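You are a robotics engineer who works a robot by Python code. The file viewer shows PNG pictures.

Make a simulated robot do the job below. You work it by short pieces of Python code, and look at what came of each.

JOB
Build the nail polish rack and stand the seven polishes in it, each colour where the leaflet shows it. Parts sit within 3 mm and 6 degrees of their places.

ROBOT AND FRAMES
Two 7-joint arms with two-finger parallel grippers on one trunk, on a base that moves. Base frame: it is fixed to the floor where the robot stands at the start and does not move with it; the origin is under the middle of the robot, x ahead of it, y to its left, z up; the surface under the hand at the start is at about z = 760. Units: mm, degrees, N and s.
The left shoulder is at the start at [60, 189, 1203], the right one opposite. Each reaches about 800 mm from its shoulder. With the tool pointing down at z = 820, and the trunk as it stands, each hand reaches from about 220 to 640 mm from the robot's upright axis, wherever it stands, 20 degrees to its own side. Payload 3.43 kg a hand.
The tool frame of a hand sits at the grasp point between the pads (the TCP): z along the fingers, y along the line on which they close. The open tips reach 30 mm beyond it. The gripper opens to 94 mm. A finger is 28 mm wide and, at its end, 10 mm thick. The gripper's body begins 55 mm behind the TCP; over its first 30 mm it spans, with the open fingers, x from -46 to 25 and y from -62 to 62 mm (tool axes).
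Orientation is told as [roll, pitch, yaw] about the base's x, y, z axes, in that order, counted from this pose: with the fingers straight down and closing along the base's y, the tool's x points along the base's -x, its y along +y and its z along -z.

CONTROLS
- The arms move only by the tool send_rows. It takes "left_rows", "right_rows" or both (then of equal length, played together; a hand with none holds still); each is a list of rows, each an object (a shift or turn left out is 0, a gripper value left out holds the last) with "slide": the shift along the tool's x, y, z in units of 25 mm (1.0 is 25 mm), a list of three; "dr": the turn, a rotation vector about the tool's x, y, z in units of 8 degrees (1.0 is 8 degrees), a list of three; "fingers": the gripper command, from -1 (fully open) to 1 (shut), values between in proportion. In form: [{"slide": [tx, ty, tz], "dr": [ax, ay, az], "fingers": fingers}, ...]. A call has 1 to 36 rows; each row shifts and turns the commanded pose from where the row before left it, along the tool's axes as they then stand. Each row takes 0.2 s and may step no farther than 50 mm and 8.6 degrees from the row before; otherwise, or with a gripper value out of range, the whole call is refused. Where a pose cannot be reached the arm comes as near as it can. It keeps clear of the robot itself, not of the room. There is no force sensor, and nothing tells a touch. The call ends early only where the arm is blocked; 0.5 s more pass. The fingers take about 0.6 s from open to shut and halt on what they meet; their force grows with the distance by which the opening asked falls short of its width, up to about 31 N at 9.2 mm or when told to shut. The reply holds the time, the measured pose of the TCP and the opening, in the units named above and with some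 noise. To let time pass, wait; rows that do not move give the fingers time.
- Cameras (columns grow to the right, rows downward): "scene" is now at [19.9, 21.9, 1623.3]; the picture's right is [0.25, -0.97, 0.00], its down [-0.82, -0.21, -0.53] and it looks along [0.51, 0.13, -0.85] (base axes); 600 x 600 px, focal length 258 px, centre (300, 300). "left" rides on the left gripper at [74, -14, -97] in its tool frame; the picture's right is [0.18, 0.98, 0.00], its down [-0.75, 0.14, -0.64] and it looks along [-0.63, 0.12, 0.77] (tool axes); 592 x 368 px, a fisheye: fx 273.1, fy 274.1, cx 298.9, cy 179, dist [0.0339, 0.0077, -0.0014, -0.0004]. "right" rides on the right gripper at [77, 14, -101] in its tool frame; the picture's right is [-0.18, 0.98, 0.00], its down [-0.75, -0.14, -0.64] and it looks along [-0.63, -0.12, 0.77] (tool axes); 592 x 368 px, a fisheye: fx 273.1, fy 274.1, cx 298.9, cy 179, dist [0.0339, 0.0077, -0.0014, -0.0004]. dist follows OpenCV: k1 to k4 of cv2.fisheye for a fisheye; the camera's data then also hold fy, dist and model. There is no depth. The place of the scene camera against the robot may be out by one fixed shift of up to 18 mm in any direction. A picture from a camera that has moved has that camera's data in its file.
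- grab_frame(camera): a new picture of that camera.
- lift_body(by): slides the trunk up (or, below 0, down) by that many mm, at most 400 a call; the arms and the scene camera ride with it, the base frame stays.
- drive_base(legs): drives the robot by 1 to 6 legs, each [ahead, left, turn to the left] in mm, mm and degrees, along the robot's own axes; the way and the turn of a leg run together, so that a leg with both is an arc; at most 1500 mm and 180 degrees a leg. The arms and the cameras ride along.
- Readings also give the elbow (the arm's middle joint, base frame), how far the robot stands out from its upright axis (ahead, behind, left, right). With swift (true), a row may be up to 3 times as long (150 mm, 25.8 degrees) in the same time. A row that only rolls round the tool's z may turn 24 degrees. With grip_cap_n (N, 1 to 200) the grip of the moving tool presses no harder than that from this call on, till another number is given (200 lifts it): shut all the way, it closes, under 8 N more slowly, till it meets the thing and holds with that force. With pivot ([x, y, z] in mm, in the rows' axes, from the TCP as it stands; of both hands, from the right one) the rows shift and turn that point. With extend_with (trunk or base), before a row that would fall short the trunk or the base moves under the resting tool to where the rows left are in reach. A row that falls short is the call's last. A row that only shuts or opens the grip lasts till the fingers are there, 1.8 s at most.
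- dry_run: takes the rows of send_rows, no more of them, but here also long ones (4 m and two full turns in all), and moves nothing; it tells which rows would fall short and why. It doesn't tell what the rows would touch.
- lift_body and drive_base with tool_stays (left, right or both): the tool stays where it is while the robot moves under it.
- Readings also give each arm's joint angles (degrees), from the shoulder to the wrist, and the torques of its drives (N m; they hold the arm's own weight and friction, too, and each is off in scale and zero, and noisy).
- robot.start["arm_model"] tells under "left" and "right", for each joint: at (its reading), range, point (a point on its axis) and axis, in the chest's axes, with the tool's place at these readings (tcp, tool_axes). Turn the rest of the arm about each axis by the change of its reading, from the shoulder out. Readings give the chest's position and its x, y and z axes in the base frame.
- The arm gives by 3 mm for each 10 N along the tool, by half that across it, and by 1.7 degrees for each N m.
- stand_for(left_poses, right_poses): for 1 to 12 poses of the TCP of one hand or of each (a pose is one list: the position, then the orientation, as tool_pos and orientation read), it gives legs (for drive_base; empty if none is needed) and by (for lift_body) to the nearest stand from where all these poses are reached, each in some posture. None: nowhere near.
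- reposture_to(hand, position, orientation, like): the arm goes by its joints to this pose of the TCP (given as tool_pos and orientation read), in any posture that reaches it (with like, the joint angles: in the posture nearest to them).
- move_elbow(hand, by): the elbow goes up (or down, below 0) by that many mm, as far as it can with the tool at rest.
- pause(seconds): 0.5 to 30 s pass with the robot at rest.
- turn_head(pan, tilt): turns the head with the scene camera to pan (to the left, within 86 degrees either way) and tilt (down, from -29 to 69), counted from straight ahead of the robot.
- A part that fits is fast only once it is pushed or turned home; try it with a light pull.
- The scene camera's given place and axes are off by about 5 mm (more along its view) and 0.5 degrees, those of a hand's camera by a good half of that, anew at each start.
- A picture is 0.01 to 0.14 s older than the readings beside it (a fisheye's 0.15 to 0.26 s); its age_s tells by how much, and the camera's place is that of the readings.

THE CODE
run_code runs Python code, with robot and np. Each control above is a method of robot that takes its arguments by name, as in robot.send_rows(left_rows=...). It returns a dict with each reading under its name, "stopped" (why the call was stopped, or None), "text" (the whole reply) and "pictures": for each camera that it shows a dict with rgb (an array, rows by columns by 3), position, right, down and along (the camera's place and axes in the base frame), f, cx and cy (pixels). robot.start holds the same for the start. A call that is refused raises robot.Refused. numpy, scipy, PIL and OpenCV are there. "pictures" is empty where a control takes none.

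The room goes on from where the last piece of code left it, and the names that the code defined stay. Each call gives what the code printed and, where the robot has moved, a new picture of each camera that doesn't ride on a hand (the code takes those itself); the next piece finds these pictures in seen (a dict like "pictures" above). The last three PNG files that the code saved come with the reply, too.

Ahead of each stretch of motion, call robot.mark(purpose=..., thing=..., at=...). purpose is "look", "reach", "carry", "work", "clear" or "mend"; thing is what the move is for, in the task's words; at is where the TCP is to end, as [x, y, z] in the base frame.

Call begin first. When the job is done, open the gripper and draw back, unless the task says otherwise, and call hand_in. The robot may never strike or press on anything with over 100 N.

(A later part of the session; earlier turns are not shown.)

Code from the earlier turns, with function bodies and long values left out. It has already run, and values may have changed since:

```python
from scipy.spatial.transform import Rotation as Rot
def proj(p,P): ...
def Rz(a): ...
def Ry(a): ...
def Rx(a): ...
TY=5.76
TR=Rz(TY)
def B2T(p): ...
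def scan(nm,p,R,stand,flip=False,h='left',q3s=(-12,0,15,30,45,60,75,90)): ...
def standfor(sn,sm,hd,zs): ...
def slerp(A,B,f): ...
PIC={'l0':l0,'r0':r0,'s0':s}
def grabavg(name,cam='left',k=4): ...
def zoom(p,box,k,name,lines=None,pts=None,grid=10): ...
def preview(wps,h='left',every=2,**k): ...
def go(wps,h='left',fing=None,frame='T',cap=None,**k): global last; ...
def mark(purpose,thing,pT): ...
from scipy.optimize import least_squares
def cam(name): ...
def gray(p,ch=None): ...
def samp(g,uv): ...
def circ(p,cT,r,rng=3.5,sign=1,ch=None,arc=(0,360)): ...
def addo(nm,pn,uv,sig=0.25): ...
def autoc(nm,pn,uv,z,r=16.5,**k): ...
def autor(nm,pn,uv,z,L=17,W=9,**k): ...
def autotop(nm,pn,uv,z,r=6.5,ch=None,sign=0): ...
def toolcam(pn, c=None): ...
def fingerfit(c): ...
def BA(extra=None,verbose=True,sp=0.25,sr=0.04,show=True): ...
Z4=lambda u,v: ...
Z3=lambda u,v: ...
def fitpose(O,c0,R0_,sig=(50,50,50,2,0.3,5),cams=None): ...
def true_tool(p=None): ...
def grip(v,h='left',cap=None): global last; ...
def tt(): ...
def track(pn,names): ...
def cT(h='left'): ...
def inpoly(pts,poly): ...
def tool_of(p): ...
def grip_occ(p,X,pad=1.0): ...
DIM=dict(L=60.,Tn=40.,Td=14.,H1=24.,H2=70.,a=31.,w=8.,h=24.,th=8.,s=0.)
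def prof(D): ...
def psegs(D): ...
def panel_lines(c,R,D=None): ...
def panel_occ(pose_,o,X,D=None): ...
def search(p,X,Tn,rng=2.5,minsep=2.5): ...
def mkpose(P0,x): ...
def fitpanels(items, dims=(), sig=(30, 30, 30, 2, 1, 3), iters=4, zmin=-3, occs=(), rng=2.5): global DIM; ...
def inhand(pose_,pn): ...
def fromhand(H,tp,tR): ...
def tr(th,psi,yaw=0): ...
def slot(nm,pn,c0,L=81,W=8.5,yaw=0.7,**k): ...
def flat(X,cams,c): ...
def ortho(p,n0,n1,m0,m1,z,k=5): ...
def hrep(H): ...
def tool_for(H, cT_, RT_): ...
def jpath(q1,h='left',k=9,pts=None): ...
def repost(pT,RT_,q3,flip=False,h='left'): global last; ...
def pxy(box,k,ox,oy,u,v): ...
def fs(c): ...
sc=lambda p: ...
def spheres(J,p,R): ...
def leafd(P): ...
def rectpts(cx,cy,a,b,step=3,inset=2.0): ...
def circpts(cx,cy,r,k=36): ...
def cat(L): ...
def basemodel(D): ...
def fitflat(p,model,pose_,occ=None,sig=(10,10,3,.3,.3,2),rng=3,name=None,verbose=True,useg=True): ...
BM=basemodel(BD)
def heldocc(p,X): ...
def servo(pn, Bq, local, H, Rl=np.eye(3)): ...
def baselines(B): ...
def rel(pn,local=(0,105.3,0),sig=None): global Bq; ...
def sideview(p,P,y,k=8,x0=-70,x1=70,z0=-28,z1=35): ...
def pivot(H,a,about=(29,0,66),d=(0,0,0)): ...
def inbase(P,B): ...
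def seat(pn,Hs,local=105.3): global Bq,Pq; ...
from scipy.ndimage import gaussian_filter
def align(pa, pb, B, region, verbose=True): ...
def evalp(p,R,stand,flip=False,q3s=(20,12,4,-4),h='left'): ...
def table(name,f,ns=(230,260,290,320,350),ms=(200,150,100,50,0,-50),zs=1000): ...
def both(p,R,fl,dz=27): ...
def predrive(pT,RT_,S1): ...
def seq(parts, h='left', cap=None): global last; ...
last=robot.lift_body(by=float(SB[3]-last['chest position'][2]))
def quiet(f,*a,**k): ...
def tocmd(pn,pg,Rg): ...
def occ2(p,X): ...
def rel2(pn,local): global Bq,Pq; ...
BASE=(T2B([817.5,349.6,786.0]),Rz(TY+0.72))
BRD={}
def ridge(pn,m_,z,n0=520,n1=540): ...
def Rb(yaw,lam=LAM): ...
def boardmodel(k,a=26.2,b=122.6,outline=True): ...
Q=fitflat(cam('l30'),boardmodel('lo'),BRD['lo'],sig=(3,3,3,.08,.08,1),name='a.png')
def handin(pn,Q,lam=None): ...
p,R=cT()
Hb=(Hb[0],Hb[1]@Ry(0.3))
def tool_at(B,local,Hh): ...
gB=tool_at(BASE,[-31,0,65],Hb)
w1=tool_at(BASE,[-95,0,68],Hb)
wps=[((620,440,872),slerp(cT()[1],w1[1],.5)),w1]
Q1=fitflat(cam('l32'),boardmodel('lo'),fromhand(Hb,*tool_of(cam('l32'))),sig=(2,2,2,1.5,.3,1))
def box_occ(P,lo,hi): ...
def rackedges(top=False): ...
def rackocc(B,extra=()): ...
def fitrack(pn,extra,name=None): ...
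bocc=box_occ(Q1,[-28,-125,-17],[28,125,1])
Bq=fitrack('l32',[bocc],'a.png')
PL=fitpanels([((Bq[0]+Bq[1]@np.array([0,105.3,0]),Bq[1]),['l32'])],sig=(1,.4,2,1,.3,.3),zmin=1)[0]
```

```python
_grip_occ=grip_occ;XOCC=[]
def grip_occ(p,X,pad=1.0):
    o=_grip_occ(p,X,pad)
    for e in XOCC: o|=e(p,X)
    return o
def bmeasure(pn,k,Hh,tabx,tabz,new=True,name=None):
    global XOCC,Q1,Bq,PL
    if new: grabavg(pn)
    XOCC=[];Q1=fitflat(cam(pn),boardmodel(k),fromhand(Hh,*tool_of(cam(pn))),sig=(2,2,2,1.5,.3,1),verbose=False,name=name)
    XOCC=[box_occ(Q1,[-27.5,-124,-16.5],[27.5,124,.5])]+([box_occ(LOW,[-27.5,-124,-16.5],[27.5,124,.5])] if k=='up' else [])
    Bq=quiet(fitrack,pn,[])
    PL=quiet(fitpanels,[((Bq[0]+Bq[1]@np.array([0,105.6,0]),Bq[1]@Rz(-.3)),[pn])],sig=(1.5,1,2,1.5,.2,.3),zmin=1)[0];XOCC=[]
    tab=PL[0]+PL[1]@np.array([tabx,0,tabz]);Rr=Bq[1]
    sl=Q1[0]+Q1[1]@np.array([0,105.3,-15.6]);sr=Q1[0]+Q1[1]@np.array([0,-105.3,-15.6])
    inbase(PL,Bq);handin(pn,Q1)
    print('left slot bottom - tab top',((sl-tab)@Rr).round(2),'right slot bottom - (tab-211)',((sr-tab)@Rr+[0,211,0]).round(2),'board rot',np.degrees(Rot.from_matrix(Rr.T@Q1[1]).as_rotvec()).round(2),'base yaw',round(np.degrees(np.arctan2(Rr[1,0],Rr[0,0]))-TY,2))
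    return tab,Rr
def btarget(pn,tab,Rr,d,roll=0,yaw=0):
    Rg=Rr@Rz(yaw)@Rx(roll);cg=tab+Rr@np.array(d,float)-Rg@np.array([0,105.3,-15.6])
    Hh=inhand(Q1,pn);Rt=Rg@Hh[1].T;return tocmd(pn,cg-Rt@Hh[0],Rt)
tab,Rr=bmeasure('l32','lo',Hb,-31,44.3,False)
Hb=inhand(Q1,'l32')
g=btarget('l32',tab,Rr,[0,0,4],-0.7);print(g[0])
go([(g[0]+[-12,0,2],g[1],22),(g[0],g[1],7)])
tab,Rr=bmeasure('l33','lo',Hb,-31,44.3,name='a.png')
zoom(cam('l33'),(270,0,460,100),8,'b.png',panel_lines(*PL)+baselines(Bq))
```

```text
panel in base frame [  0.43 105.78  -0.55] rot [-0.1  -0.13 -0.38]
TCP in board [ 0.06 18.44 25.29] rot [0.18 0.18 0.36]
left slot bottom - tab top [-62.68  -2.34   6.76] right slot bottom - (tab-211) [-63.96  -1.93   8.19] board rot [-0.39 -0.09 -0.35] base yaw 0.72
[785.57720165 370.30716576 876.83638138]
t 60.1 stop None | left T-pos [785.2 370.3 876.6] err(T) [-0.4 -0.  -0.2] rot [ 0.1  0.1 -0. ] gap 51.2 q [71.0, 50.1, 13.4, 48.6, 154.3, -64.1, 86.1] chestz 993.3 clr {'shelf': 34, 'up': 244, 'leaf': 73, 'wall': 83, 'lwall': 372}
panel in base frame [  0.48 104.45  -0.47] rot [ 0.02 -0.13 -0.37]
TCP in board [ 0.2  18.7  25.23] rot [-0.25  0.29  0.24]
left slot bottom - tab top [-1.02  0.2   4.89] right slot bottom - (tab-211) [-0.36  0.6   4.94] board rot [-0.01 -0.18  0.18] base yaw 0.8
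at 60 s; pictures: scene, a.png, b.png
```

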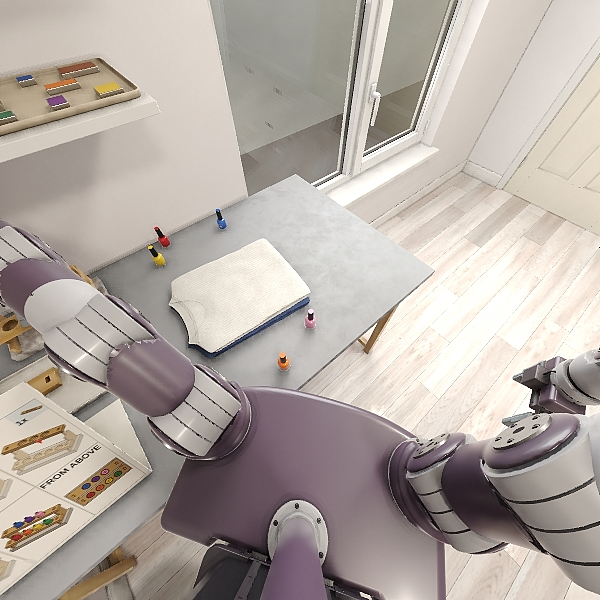

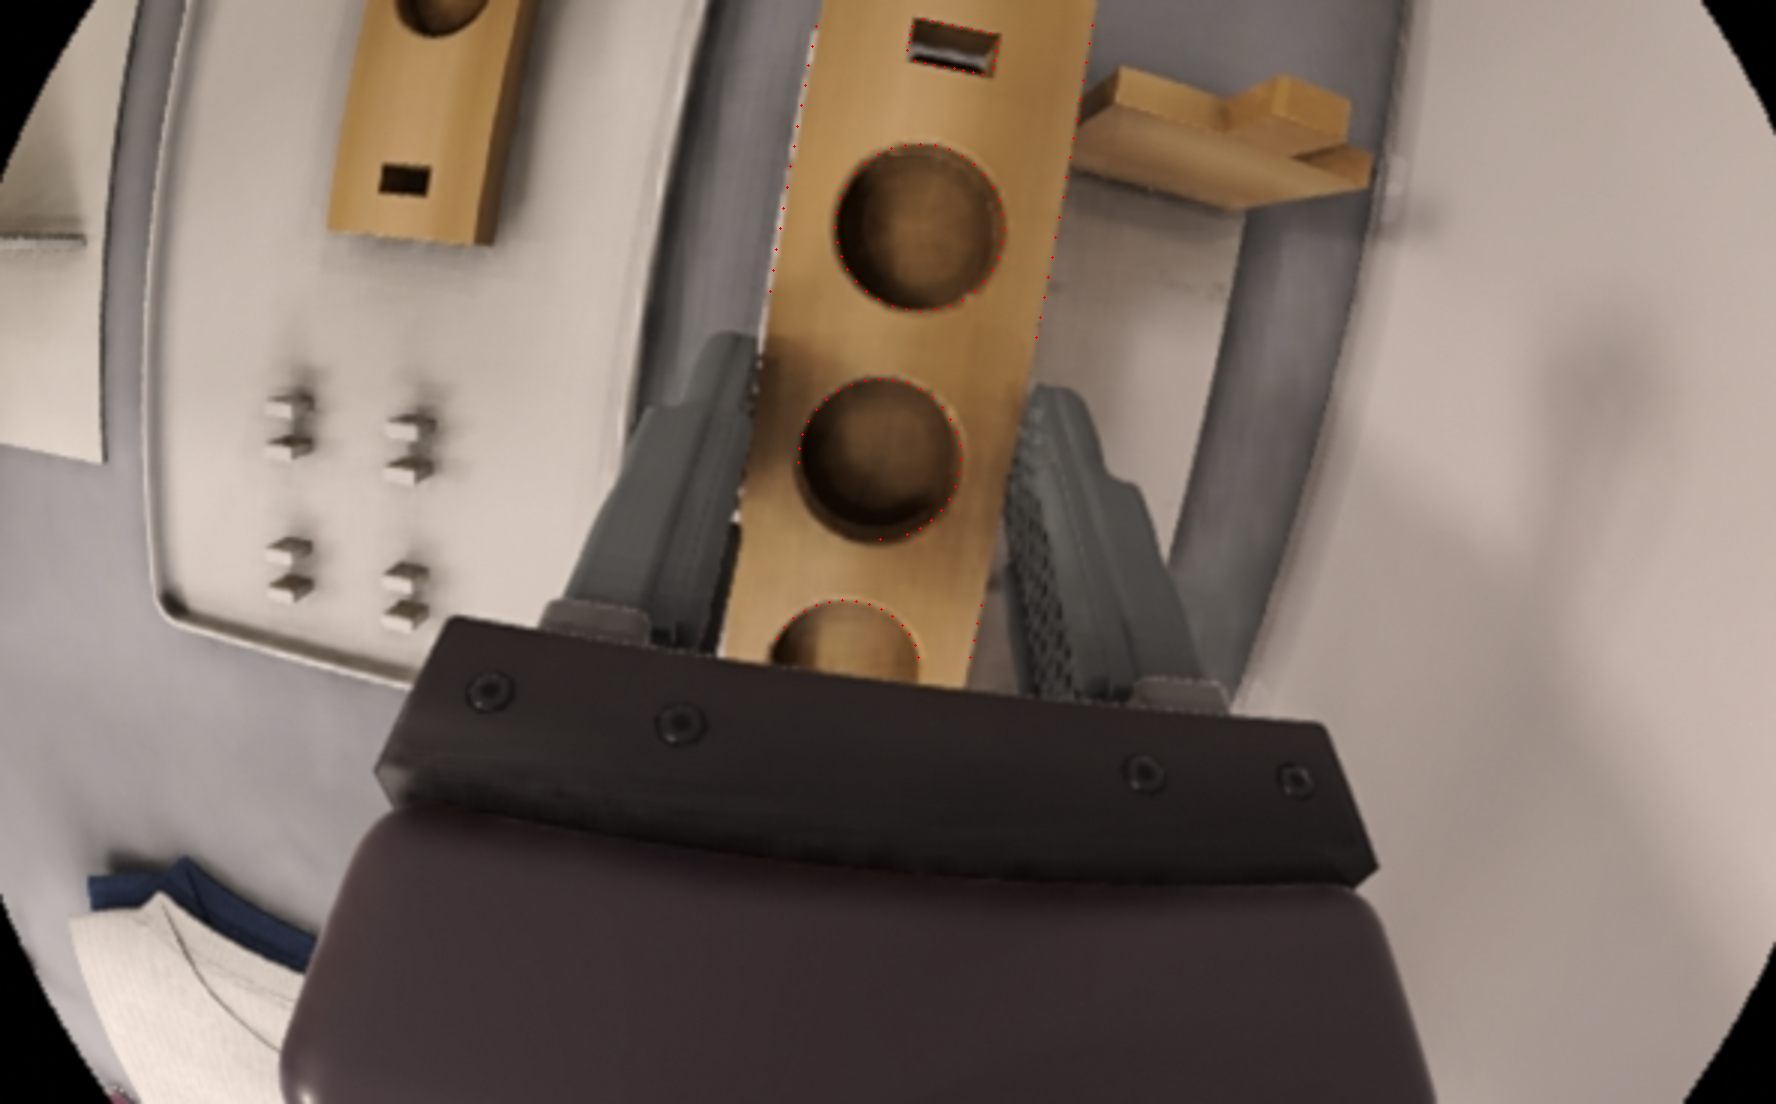

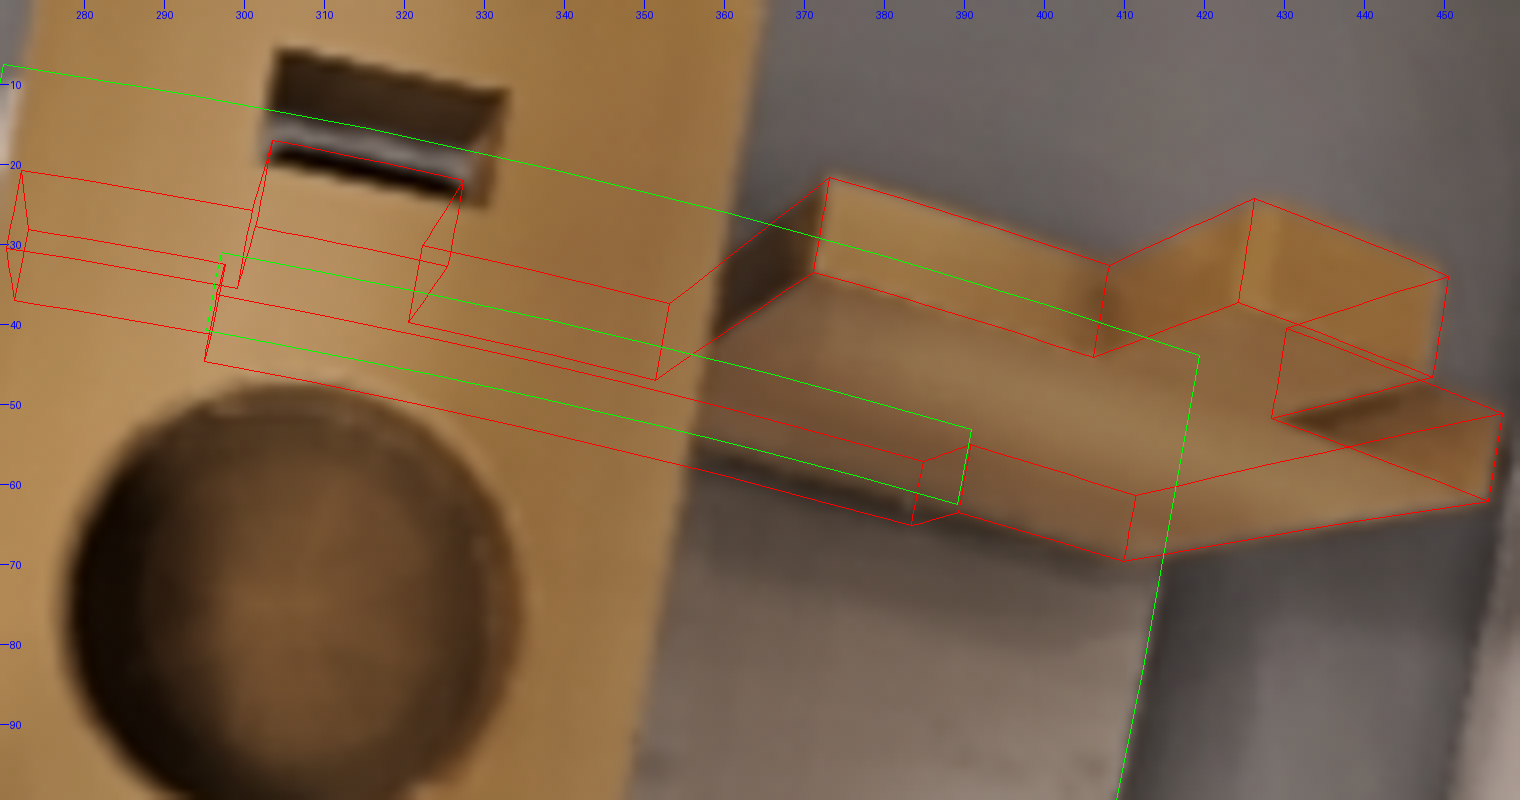

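```python
Hb=inhand(Q1,'l33');print(last['left_joint torques'])
g1=btarget('l33',tab,Rr,[0,-0.1,2],-0.6);g=btarget('l33',tab,Rr,[0,-0.1,-5],-0.6)
go([(g1[0],g1[1],1.5),(g[0],g[1],2.4)],ease=False);print(last['left_joint torques'])
tab,Rr=bmeasure('l34','lo',Hb,-31,44.3)
zoom(cam('l34'),(270,0,460,100),8,'b.png',panel_lines(*PL)+baselines(Bq))
```

```text
[1.33, -19.21, -14.03, -6.03, -0.67, 0.17, 0.1]
t 61.4 stop None | left T-pos [785.3 369.9 867.2] err(T) [-1.2 -0.6 -0.6] rot [ 0.1 -0.2 -0.1] gap 51.2 q [71.2, 50.8, 13.6, 48.5, 154.7, -63.3, 85.8] chestz 991.9 clr {'shelf': 39, 'up': 250, 'leaf': 72, 'wall': 81, 'lwall': 372}
[1.21, -18.52, -13.67, -5.72, -0.41, -0.3, 0.16]
panel in base frame [ -0.74 105.38   1.88] rot [ 0.14 -0.32  0.03]
TCP in board [ 0.13 18.44 25.25] rot [0.14 0.27 0.35]
left slot bottom - tab top [ 0.41  1.15 -5.06] right slot bottom - (tab-211) [ 0.61  1.58 -1.92] board rot [-0.85 -0.1   0.06] base yaw 0.62
at 61 s; pictures: scene, b.png
```

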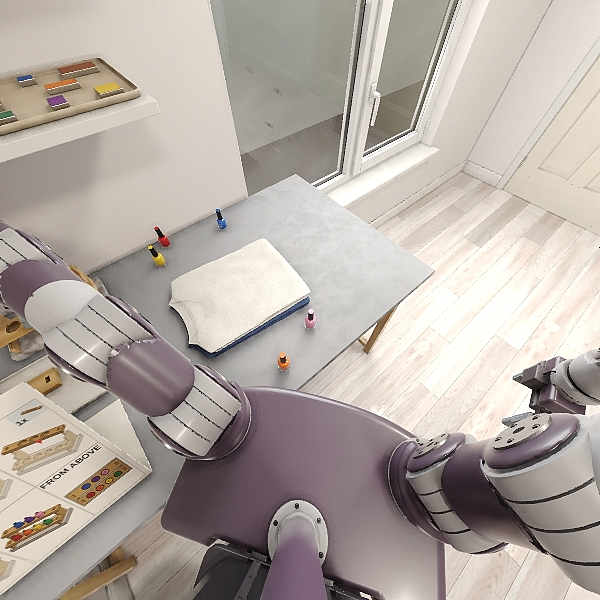

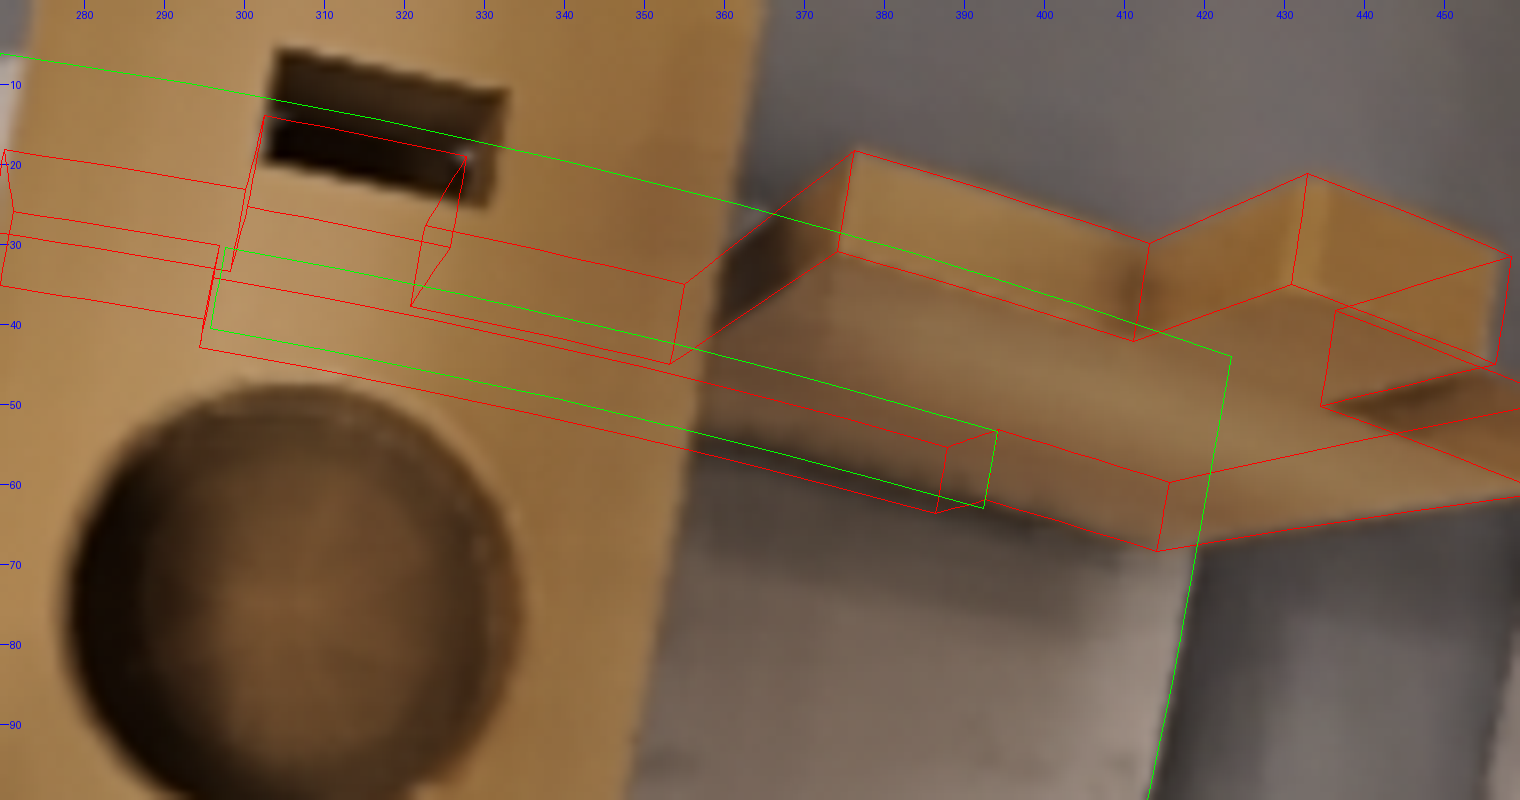

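```python
p,R=cT()
go([(p+[0,-0.2,-6],R,2)],ease=False);print(last['left_joint torques'])
tab,Rr=bmeasure('l35','lo',Hb,-31,44.3)
def boardshift(pa,pb,k):
    A=cam(pa);Qa=fromhand(Hb,*tool_of(A));gx,gy=np.meshgrid(np.arange(-25,25.1,.6),np.arange(-25,116,.6));X=np.c_[gx.ravel(),gy.ravel(),0*gx.ravel()]@Qa[1].T+Qa[0]
    X=X[~_grip_occ(A,X,2)];ga=gaussian_filter(gray(PIC[pa]),.7)-gaussian_filter(gray(PIC[pa]),4);gb=gaussian_filter(gray(PIC[pb]),.7)-gaussian_filter(gray(PIC[pb]),4);Ia=samp(ga,proj(A,X));c0=Qa[0]+Qa[1]@np.array([0,22,-3])
    f=lambda x:samp(gb,proj(A,(X-c0)@Rot.from_rotvec(np.radians(Qa[1]@x[3:6])).as_matrix().T+c0+Qa[1]@x[:3]))*(1+x[6])-Ia
    so=least_squares(f,np.zeros(7),loss='soft_l1',f_scale=2);print('board in hand',pa,'->',pb,so.x[:6].round(2))
for pn in('l31','l32','l34','l35'): boardshift('l33',pn,'lo')
zoom(cam('l35'),(270,0,460,100),8,'b.png',panel_lines(*PL)+baselines(Bq))
```

```text
t 62.6 stop None | left T-pos [785.9 370.5 861.3] err(T) [-0.6  0.3 -0.5] rot [ 0.  -0.2 -0.1] gap 51.2 q [71.2, 51.5, 13.7, 48.2, 154.7, -62.9, 86.0] chestz 991.9 clr {'shelf': 42, 'up': 253, 'leaf': 70, 'wall': 80, 'lwall': 372}
[1.2, -18.45, -13.62, -5.86, -0.59, -0.06, 0.2]
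panel in base frame [-4.0000e-01  1.0612e+02  5.0000e-02] rot [-0.46  0.05 -0.32]
TCP in board [ 0.11 18.46 25.3 ] rot [0.12 0.25 0.35]
left slot bottom - tab top [  0.08   4.03 -10.18] right slot bottom - (tab-211) [ 0.54  4.45 -6.91] board rot [-0.89  0.03  0.12] base yaw 0.65
board in hand l33 -> l31 [ 0.08  0.04  0.09 -0.19  1.23 -0.02]
board in hand l33 -> l32 [ 0.03 -0.02 -0.   -0.04  0.11 -0.02]
board in hand l33 -> l34 [-0.    0.01  0.04  0.08  0.13  0.01]
board in hand l33 -> l35 [ 0.02  0.01  0.03  0.09 -0.12  0.02]
at 63 s; pictures: scene, b.png
```

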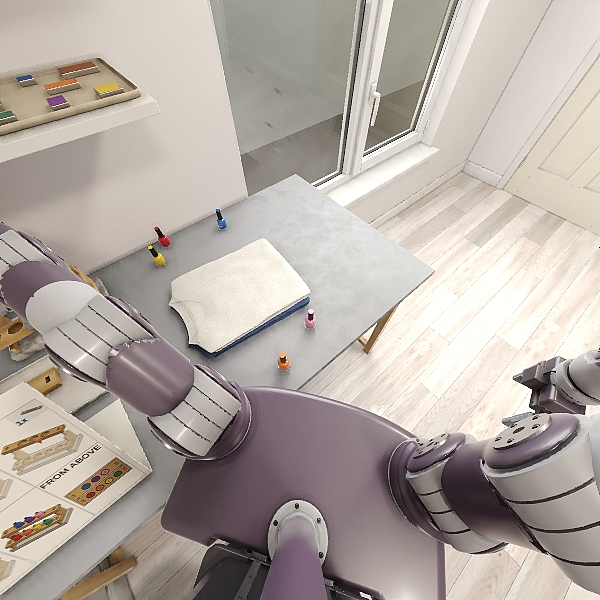

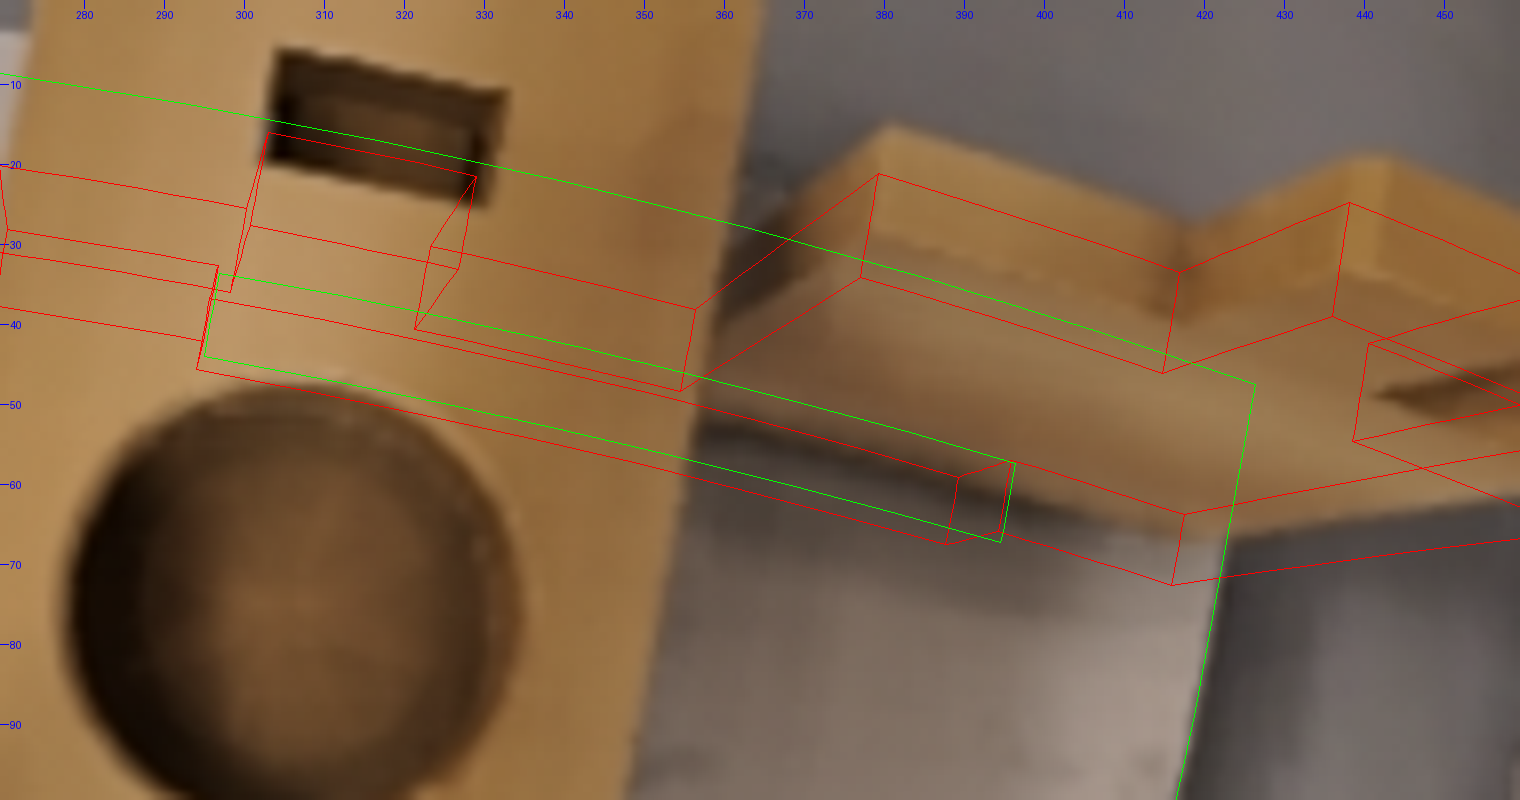

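```python
def fitrack(pn,extra,name=None):
    p=cam(pn)
    def oc(p,X):
        o=np.zeros(len(X),bool)
        for y in(105.3,-105.3): o|=panel_occ((BASE[0]+BASE[1]@np.array([0,y,0]),BASE[1]),p['position'],X+[0,0,.5],{**DIM,'th':13,'L':63})
        for e in extra: o|=e(p,X)
        return o
    return fitflat(p,cat([rectpts(0,0,65,125.4,3)]),BASE,oc,sig=(2,.7,1,.08,.08,2),name=name)
p,R=cT()
go([(p+[0,0,-7],Rx(.6)@R,3),(p+[0,0,-15.5],Rx(.7)@R,3)],ease=False);print(last['left_joint torques'])
tab,Rr=bmeasure('l36','lo',Hb,-31,44.3);boardshift('l33','l36','lo')
zoom(cam('l36'),(270,0,460,100),8,'b.png',panel_lines(*PL)+baselines(Bq))
```

```text
t 64.2 stop None | left T-pos [785.9 370.7 847.9] err(T) [-0.6  0.5  1.6] rot [ 0.  -0.3 -0.1] gap 51.2 q [71.0, 52.1, 14.8, 48.6, 153.5, -61.0, 87.5] chestz 993.7 clr {'shelf': 49, 'up': 258, 'leaf': 69, 'wall': 83, 'lwall': 372}
[1.41, -16.68, -11.17, -4.69, -0.58, -0.1, 0.14]
panel in base frame [ -1.72 104.51   2.05] rot [-0.57  0.23  0.2 ]
TCP in board [ 0.27 18.57 25.43] rot [0.01 0.61 0.28]
left slot bottom - tab top [  0.97   1.28 -25.71] right slot bottom - (tab-211) [  1.07   1.68 -24.99] board rot [-0.19 -0.57  0.03] base yaw 0.82
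board in hand l33 -> l36 [-0.01 -0.02 -0.07  0.22  0.21  0.  ]
at 64 s; pictures: scene, b.png
```

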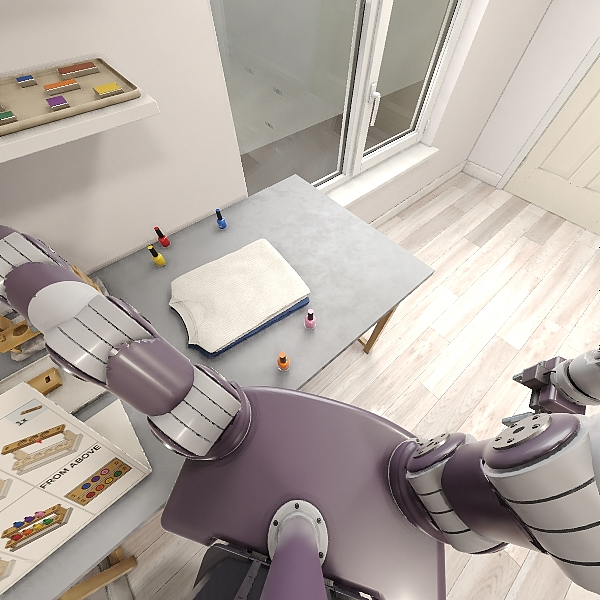

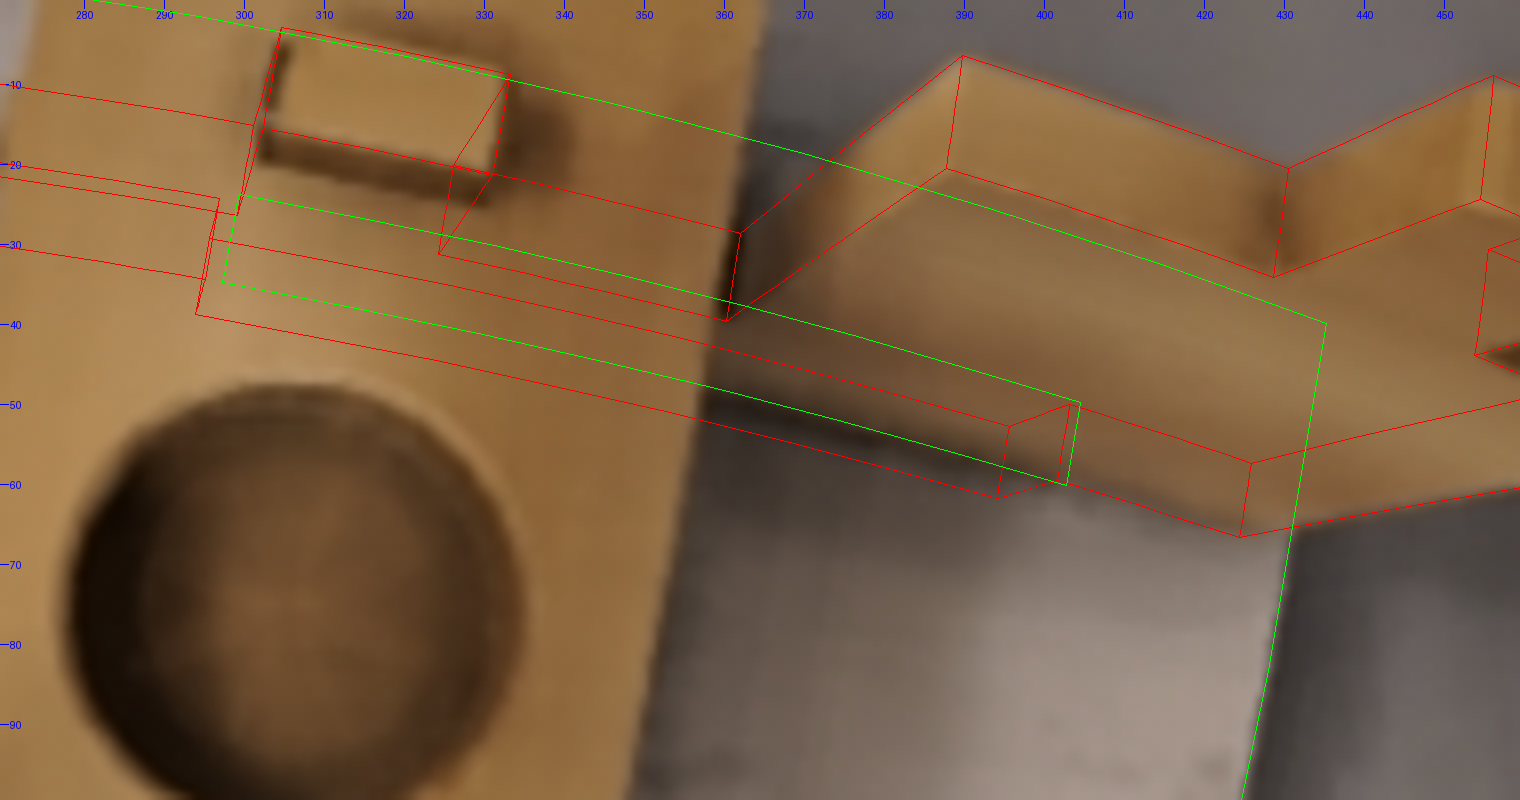

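```python
LOW=(BASE[0]+BASE[1]@np.array([-31,0.2,37.2]),BASE[1])
for sn,sm in((292,140),(300,140),(300,160),(308,140)):
    S_=standfor(sn,sm,-55,993);print(S_)
    for lam in(28,32):
        for p_ in([785,370,918],[848.5,370,915],[848.5,370,889]): scan(f'  {lam} {p_}',p_,Rb(.7,lam),S_,True,q3s=(0,8,16))
```

```text
(105, 80, -55, 993)
  28 [785, 370, 918] 0:shelf-6(J4 70,148,-60,91) 8:shelf-4(J4 65,149,-61,90) 16:shelf-1(J4 59,149,-62,89)
  28 [848.5, 370, 915] 0:wall18(J4 34,152,-77,83) 8:wall18(J4 27,152,-78,82) 16:wall18(J4 15,152,-82,80)
  28 [848.5, 370, 889] 0:wall18(J4 38,151,-72,85) 8:wall18(J4 31,152,-74,84) 16:wall18(J4 22,152,-77,83)
  32 [785, 370, 918] 0:shelf-4(J4 72,143,-60,95) 8:shelf-2(J4 66,144,-60,95) 16:shelf1(J4 61,144,-61,94)
  32 [848.5, 370, 915] 0:wall18(J4 38,147,-74,86) 8:wall18(J4 31,148,-76,85) 16:wall18(J4 22,148,-78,83)
  32 [848.5, 370, 889] 0:wall18(J4 41,147,-71,89) 8:wall18(J4 35,147,-72,88) 16:wall18(J4 26,147,-74,86)
(113, 80, -55, 993)
  28 [785, 370, 918] 0:shelf-11(J4 73,148,-59,91) 8:shelf-8(J4 68,148,-60,91) 16:shelf-5(J4 62,149,-61,90)
  28 [848.5, 370, 915] 0:wall18(J4 41,151,-73,84) 8:wall18(J4 35,152,-74,84) 16:wall18(J4 26,152,-77,82)
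  28 [848.5, 370, 889] 0:wall18(J4 45,151,-69,86) 8:wall18(J4 38,151,-71,86) 16:wall18(J4 30,151,-73,85)
  32 [785, 370, 918] 0:shelf-9(J4 75,143,-58,96) 8:shelf-6(J4 70,143,-59,95) 16:shelf-3(J4 64,143,-60,95)
  32 [848.5, 370, 915] 0:wall18(J4 44,147,-72,88) 8:wall18(J4 38,147,-73,87) 16:wall18(J4 30,147,-75,86)
  32 [848.5, 370, 889] 0:wall18(J4 47,146,-68,90) 8:wall18(J4 41,146,-69,89) 16:wall18(J4 33,147,-71,88)
(113, 100, -55, 993)
  28 [785, 370, 918] 0:shelf-12(J4 75,148,-59,94) 8:shelf-10(J4 70,148,-60,93) 16:shelf-7(J4 64,148,-61,93)
  28 [848.5, 370, 915] 0:shelf16(J4 45,151,-73,87) 8:wall18(J4 38,151,-74,86) 16:wall18(J4 31,152,-76,85)
  28 [848.5, 370, 889] 0:wall18(J4 48,150,-69,89) 8:wall18(J4 42,151,-70,88) 16:wall18(J4 34,151,-72,87)
  32 [785, 370, 918] 0:shelf-10(J4 76,143,-59,98) 8:shelf-8(J4 71,143,-60,98) 16:shelf-5(J4 66,143,-60,97)
  32 [848.5, 370, 915] 0:shelf16(J4 47,147,-71,90) 8:wall18(J4 41,147,-72,90) 16:wall18(J4 34,147,-74,89)
  32 [848.5, 370, 889] 0:wall18(J4 50,146,-68,93) 8:wall18(J4 44,146,-69,92) 16:wall18(J4 37,146,-71,91)
(121, 80, -55, 993)
  28 [785, 370, 918] 0:shelf-15(J4 76,147,-58,92) 8:shelf-13(J4 71,148,-58,92) 16:shelf-9(J4 65,148,-59,91)
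  28 [848.5, 370, 915] 0:shelf12(J4 47,151,-71,86) 8:shelf16(J4 41,151,-72,85) 16:wall18(J4 33,152,-73,84)
  28 [848.5, 370, 889] 0:wall18(J4 50,150,-67,88) 8:wall18(J4 44,150,-68,87) 16:wall18(J4 37,151,-70,86)
  32 [785, 370, 918] 0:shelf-13(J4 77,142,-57,97) 8:shelf-11(J4 72,142,-58,96) 16:shelf-7(J4 67,143,-59,96)
  32 [848.5, 370, 915] 0:shelf12(J4 50,146,-69,89) 8:shelf16(J4 44,147,-70,89) 16:wall18(J4 37,147,-72,87)
  32 [848.5, 370, 889] 0:wall18(J4 52,145,-66,92) 8:wall18(J4 46,146,-67,91) 16:wall18(J4 39,146,-68,90)
at 64 s; pictures: none, as the robot has not moved
```

```python
LAM=28
p,R=cT()
PRE=(np.array([640,546,850.]),Rb(-0.7))
wps=[(p+[0,0,26],R,14),((720,395,880),slerp(R,PRE[1],.3)),((665,480,872),slerp(R,PRE[1],.7)),PRE]
ps=preview(wps+[((640,546,800),PRE[1])])
```

```text
0 [786. 370. 853.] [ 71.  53.  14.  47. 154. -63.  87.] err 0.0 0.0 {'shelf': 49, 'up': 261, 'leaf': 67, 'wall': 79, 'lwall': 373}
2 [769. 377. 874.] [ 72.  47.  16.  52. 154. -61.  86.] err 0.0 0.0 {'shelf': 36, 'up': 239, 'leaf': 77, 'wall': 97, 'lwall': 367}
4 [708. 413. 878.] [ 78.  34.  23.  66. 151. -51.  84.] err 0.0 0.0 {'shelf': 45, 'up': 219, 'leaf': 94, 'wall': 158, 'lwall': 330}
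6 [668. 475. 872.] [ 87.  33.  24.  68. 151. -46.  77.] err 0.0 0.0 {'shelf': 67, 'up': 226, 'leaf': 86, 'wall': 199, 'lwall': 268}
8 [642. 541. 852.] [ 95.  38.  23.  64. 153. -42.  68.] err 0.0 0.0 {'shelf': 95, 'up': 250, 'leaf': 59, 'wall': 226, 'lwall': 202}
10 [640. 546. 800.] [ 96.  43.  25.  62. 149. -37.  71.] err 0.0 0.0 {'shelf': 117, 'up': 271, 'leaf': 32, 'wall': 228, 'lwall': 197}
at 64 s; pictures: none, as the robot has not moved
```

```python
mark('clear','lower shelf board (four holes)',p+[0,0,26])
seq([([(p+[0,0,1.5],R,7)],None,dict(ease=False)),(None,70,{}),(wps[:1],None,dict(ease=False))])
grabavg('l37')
mark('reach','upper shelf board (three holes)',[640,546,800])
go(wps[1:]);grabavg('l38')
Q=fitflat(cam('l38'),boardmodel('up'),BRD['up'],sig=(3,3,2,.08,.08,1),name='a.png')
Ql=fitflat(cam('l37'),boardmodel('lo'),LOW,sig=(3,3,3,1,.3,1),name='b.png')
```

```text
t 65.5 stop None | left T-pos [785.5 370.2 872.3] err(T) [-0.9 -0.  -0. ] rot [-0.2 -0.3 -0.3] gap 69.8 q [71.0, 50.5, 13.4, 48.6, 154.2, -63.7, 86.0] chestz 993.6 clr {'shelf': 36, 'up': 246, 'leaf': 73, 'wall': 83, 'lwall': 372}
t 68.1 stop None | left T-pos [637.8 545.8 849.1] err(T) [-2.2 -0.2 -0.9] rot [0.1 0.  0.1] gap 69.8 q [96.0, 37.8, 22.8, 65.0, 152.3, -41.3, 67.5] chestz 993.5 clr {'shelf': 97, 'up': 249, 'leaf': 60, 'wall': 230, 'lwall': 198}
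flat [639.33 523.62 779.96] [-0.    0.01 -0.75] sd [0.05 0.05 0.16 0.07 0.08 0.04] 200 rms 0.74
flat [787.73 350.83 823.48] [-0.3  -0.21  0.69] sd [0.05 0.06 0.25 0.21 0.28 0.04] 190 rms 0.85
at 68 s; pictures: scene, a.png, b.png
```

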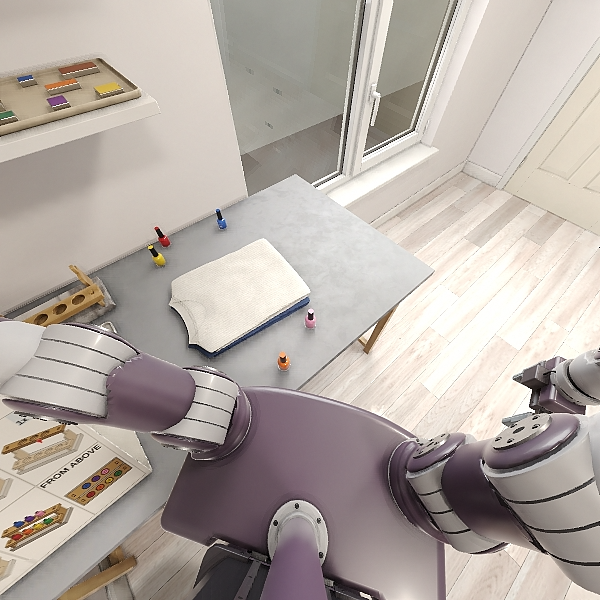

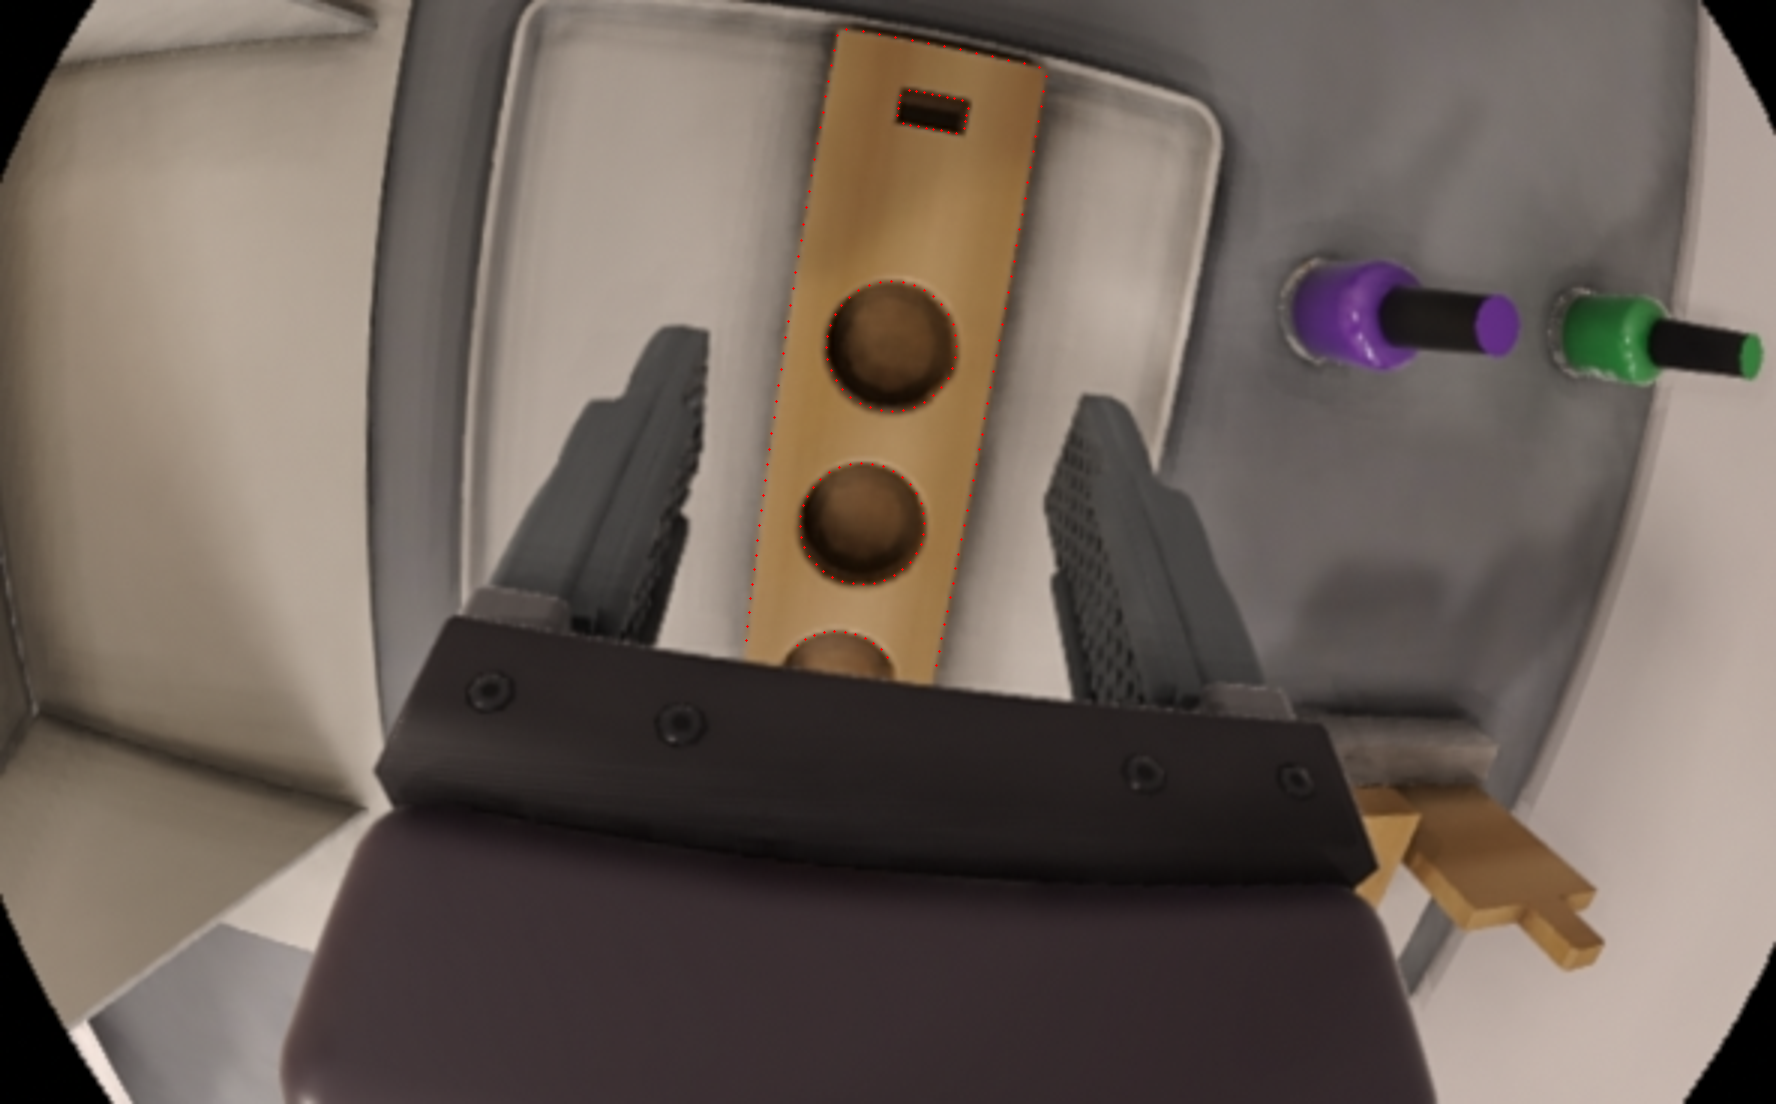

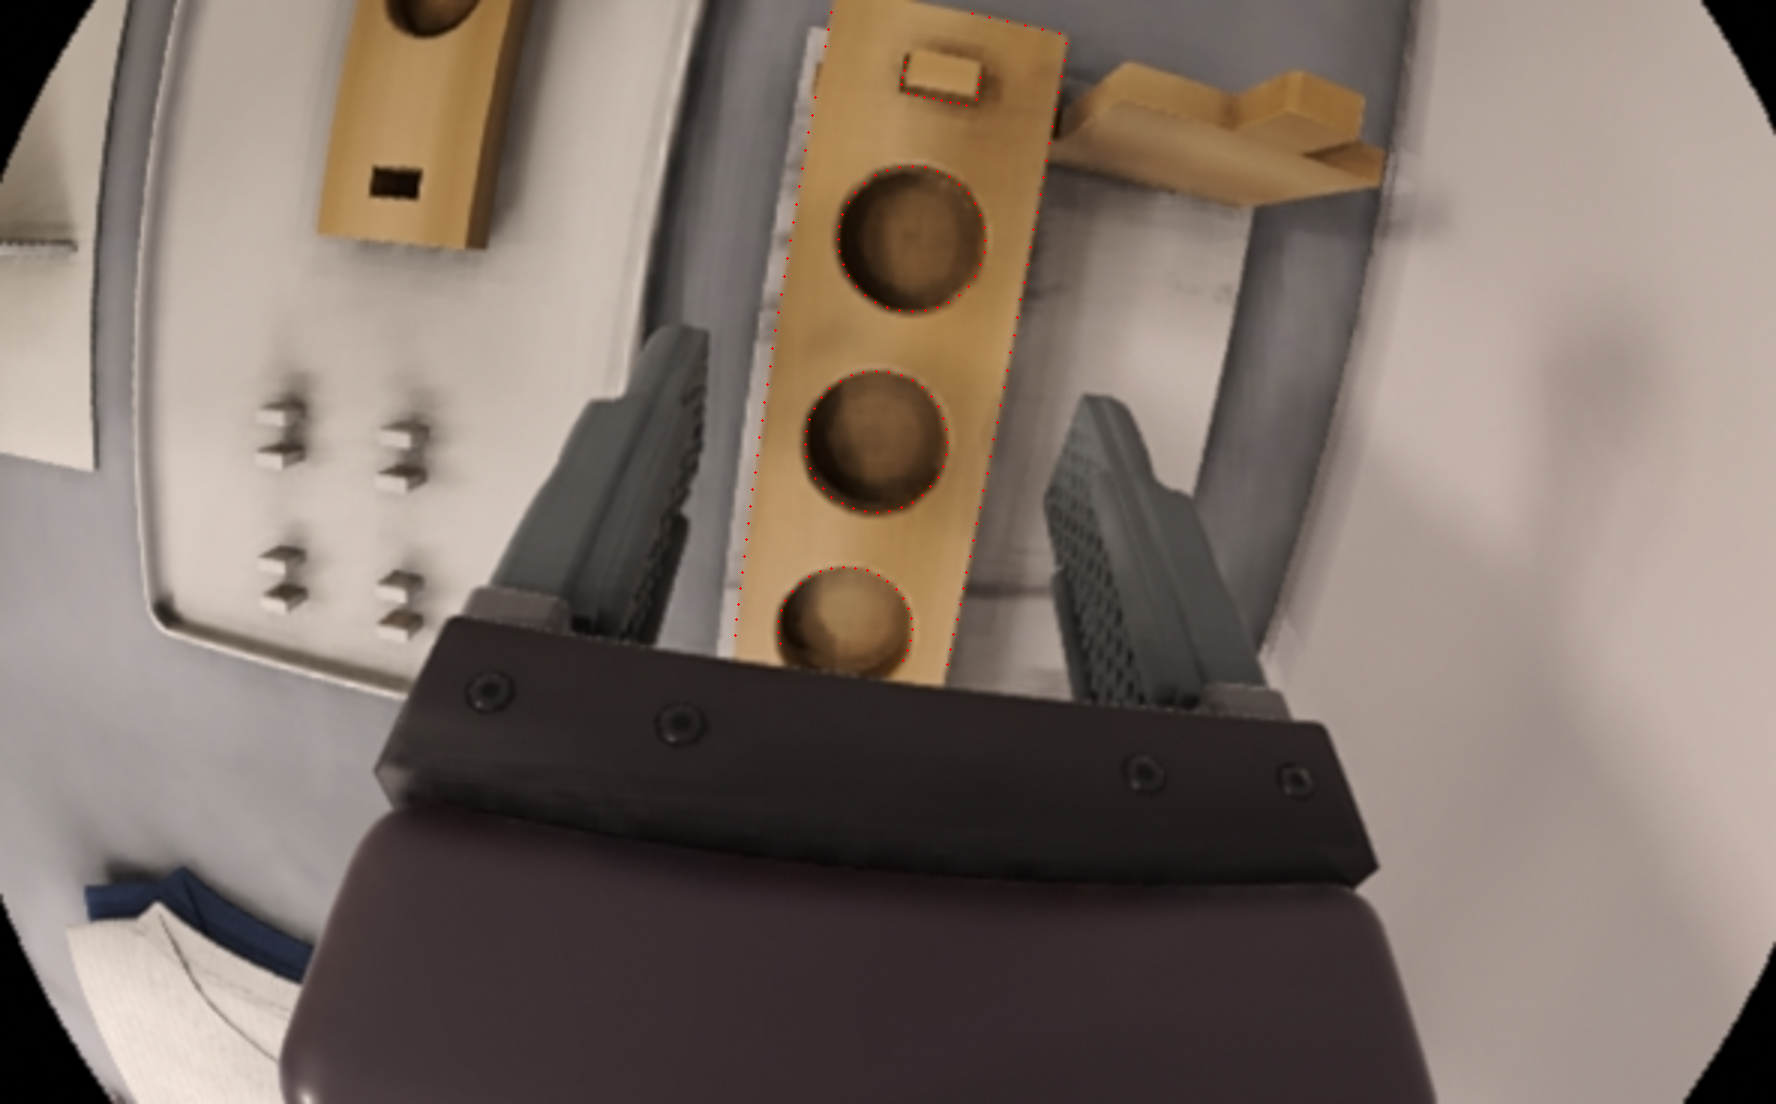

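```python
yw=np.degrees(np.arctan2(Q[1][1,0],Q[1][0,0]))
g=tocmd('l38',Q[0]+Q[1]@np.array([-0.8,22,21.5]),Rb(yw));print(g[0])
go([(g[0]+[0,0,12],g[1],25),(g[0],g[1],8)]);grabavg('l39')
Q=fitflat(cam('l39'),boardmodel('up'),BRD['up'],sig=(3,3,3,.08,.08,1));handin('l39',Q)
Hb=inhand(Q,'l39')
w1=tool_at(BASE,[-72,0,104],Hb);w2=tool_at(BASE,[-8,0,113],Hb);print(w1[0],w2[0])
p,R=cT()
wps=[(p+[0,-2,35],R,14),((665,450,880),slerp(R,w1[1],.5)),w1]
ps=preview(wps+[w2],every=1,v=32)
```

```text
[640.86558201 547.12827812 801.6853616 ]
t 69.1 stop None | left T-pos [641.2 547.  812.6] err(T) [ 0.4 -0.1 10.9] rot [0.4 0.1 0.2] gap 69.7 q [96.0, 42.1, 24.2, 63.0, 150.1, -38.1, 70.3] chestz 993.0 clr {'shelf': 114, 'up': 266, 'leaf': 39, 'wall': 229, 'lwall': 197}
flat [639.17 523.57 777.39] [-0.01 -0.   -1.29] sd [0.23 0.26 0.67 0.08 0.08 0.15] 24 rms 0.85
TCP in board [ 1.15 22.87 34.15] rot [-3.69  0.    0.66]
[746.36897619 371.58108629 924.14670957] [810.36392302 372.38531284 933.14670957]
0 [641. 547. 808.] [ 96.  43.  24.  62. 151. -38.  70.] err 0.0 0.0 {'shelf': 115, 'up': 269, 'leaf': 35, 'wall': 227, 'lwall': 196}
1 [641. 546. 822.] [ 96.  42.  23.  63. 151. -39.  69.] err 0.0 0.0 {'shelf': 110, 'up': 263, 'leaf': 43, 'wall': 227, 'lwall': 197}
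2 [641. 545. 836.] [ 96.  40.  23.  63. 152. -41.  68.] err 0.0 0.0 {'shelf': 104, 'up': 258, 'leaf': 50, 'wall': 227, 'lwall': 198}
3 [647. 520. 848.] [ 93.  37.  24.  66. 151. -41.  71.] err 0.0 0.0 {'shelf': 92, 'up': 245, 'leaf': 65, 'wall': 220, 'lwall': 223}
4 [654. 492. 861.] [ 90.  33.  25.  69. 151. -43.  75.] err 0.0 0.0 {'shelf': 80, 'up': 234, 'leaf': 80, 'wall': 213, 'lwall': 251}
5 [661. 464. 873.] [ 86.  30.  25.  71. 150. -45.  79.] err 0.0 0.0 {'shelf': 69, 'up': 223, 'leaf': 95, 'wall': 206, 'lwall': 279}
6 [675. 440. 885.] [ 83.  29.  25.  71. 151. -48.  81.] err 0.0 0.0 {'shelf': 55, 'up': 215, 'leaf': 103, 'wall': 192, 'lwall': 303}
7 [696. 420. 897.] [ 80.  31.  23.  68. 151. -52.  83.] err 0.0 0.0 {'shelf': 40, 'up': 209, 'leaf': 104, 'wall': 171, 'lwall': 324}
8 [717. 400. 908.] [ 77.  33.  20.  65. 152. -56.  84.] err 0.0 0.0 {'shelf': 25, 'up': 205, 'leaf': 104, 'wall': 150, 'lwall': 344}
9 [738. 380. 919.] [ 73.  36.  18.  61. 153. -61.  85.] err 0.0 0.0 {'shelf': 13, 'up': 202, 'leaf': 104, 'wall': 128, 'lwall': 364}
10 [764. 372. 927.] [ 72.  43.  13.  53. 154. -66.  84.] err 0.0 0.0 {'shelf': 7, 'up': 209, 'leaf': 92, 'wall': 102, 'lwall': 373}
11 [795. 372. 931.] [ 71.  54.   6.  40. 156. -74.  81.] err 0.0 0.0 {'shelf': 14, 'up': 229, 'leaf': 73, 'wall': 71, 'lwall': 372}
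12 [810. 372. 933.] [ 70.  63.   0.  31. 156. -80.  79.] err 0.0 0.0 {'shelf': 26, 'up': 247, 'leaf': 62, 'wall': 56, 'lwall': 372}
at 69 s; pictures: scene
```

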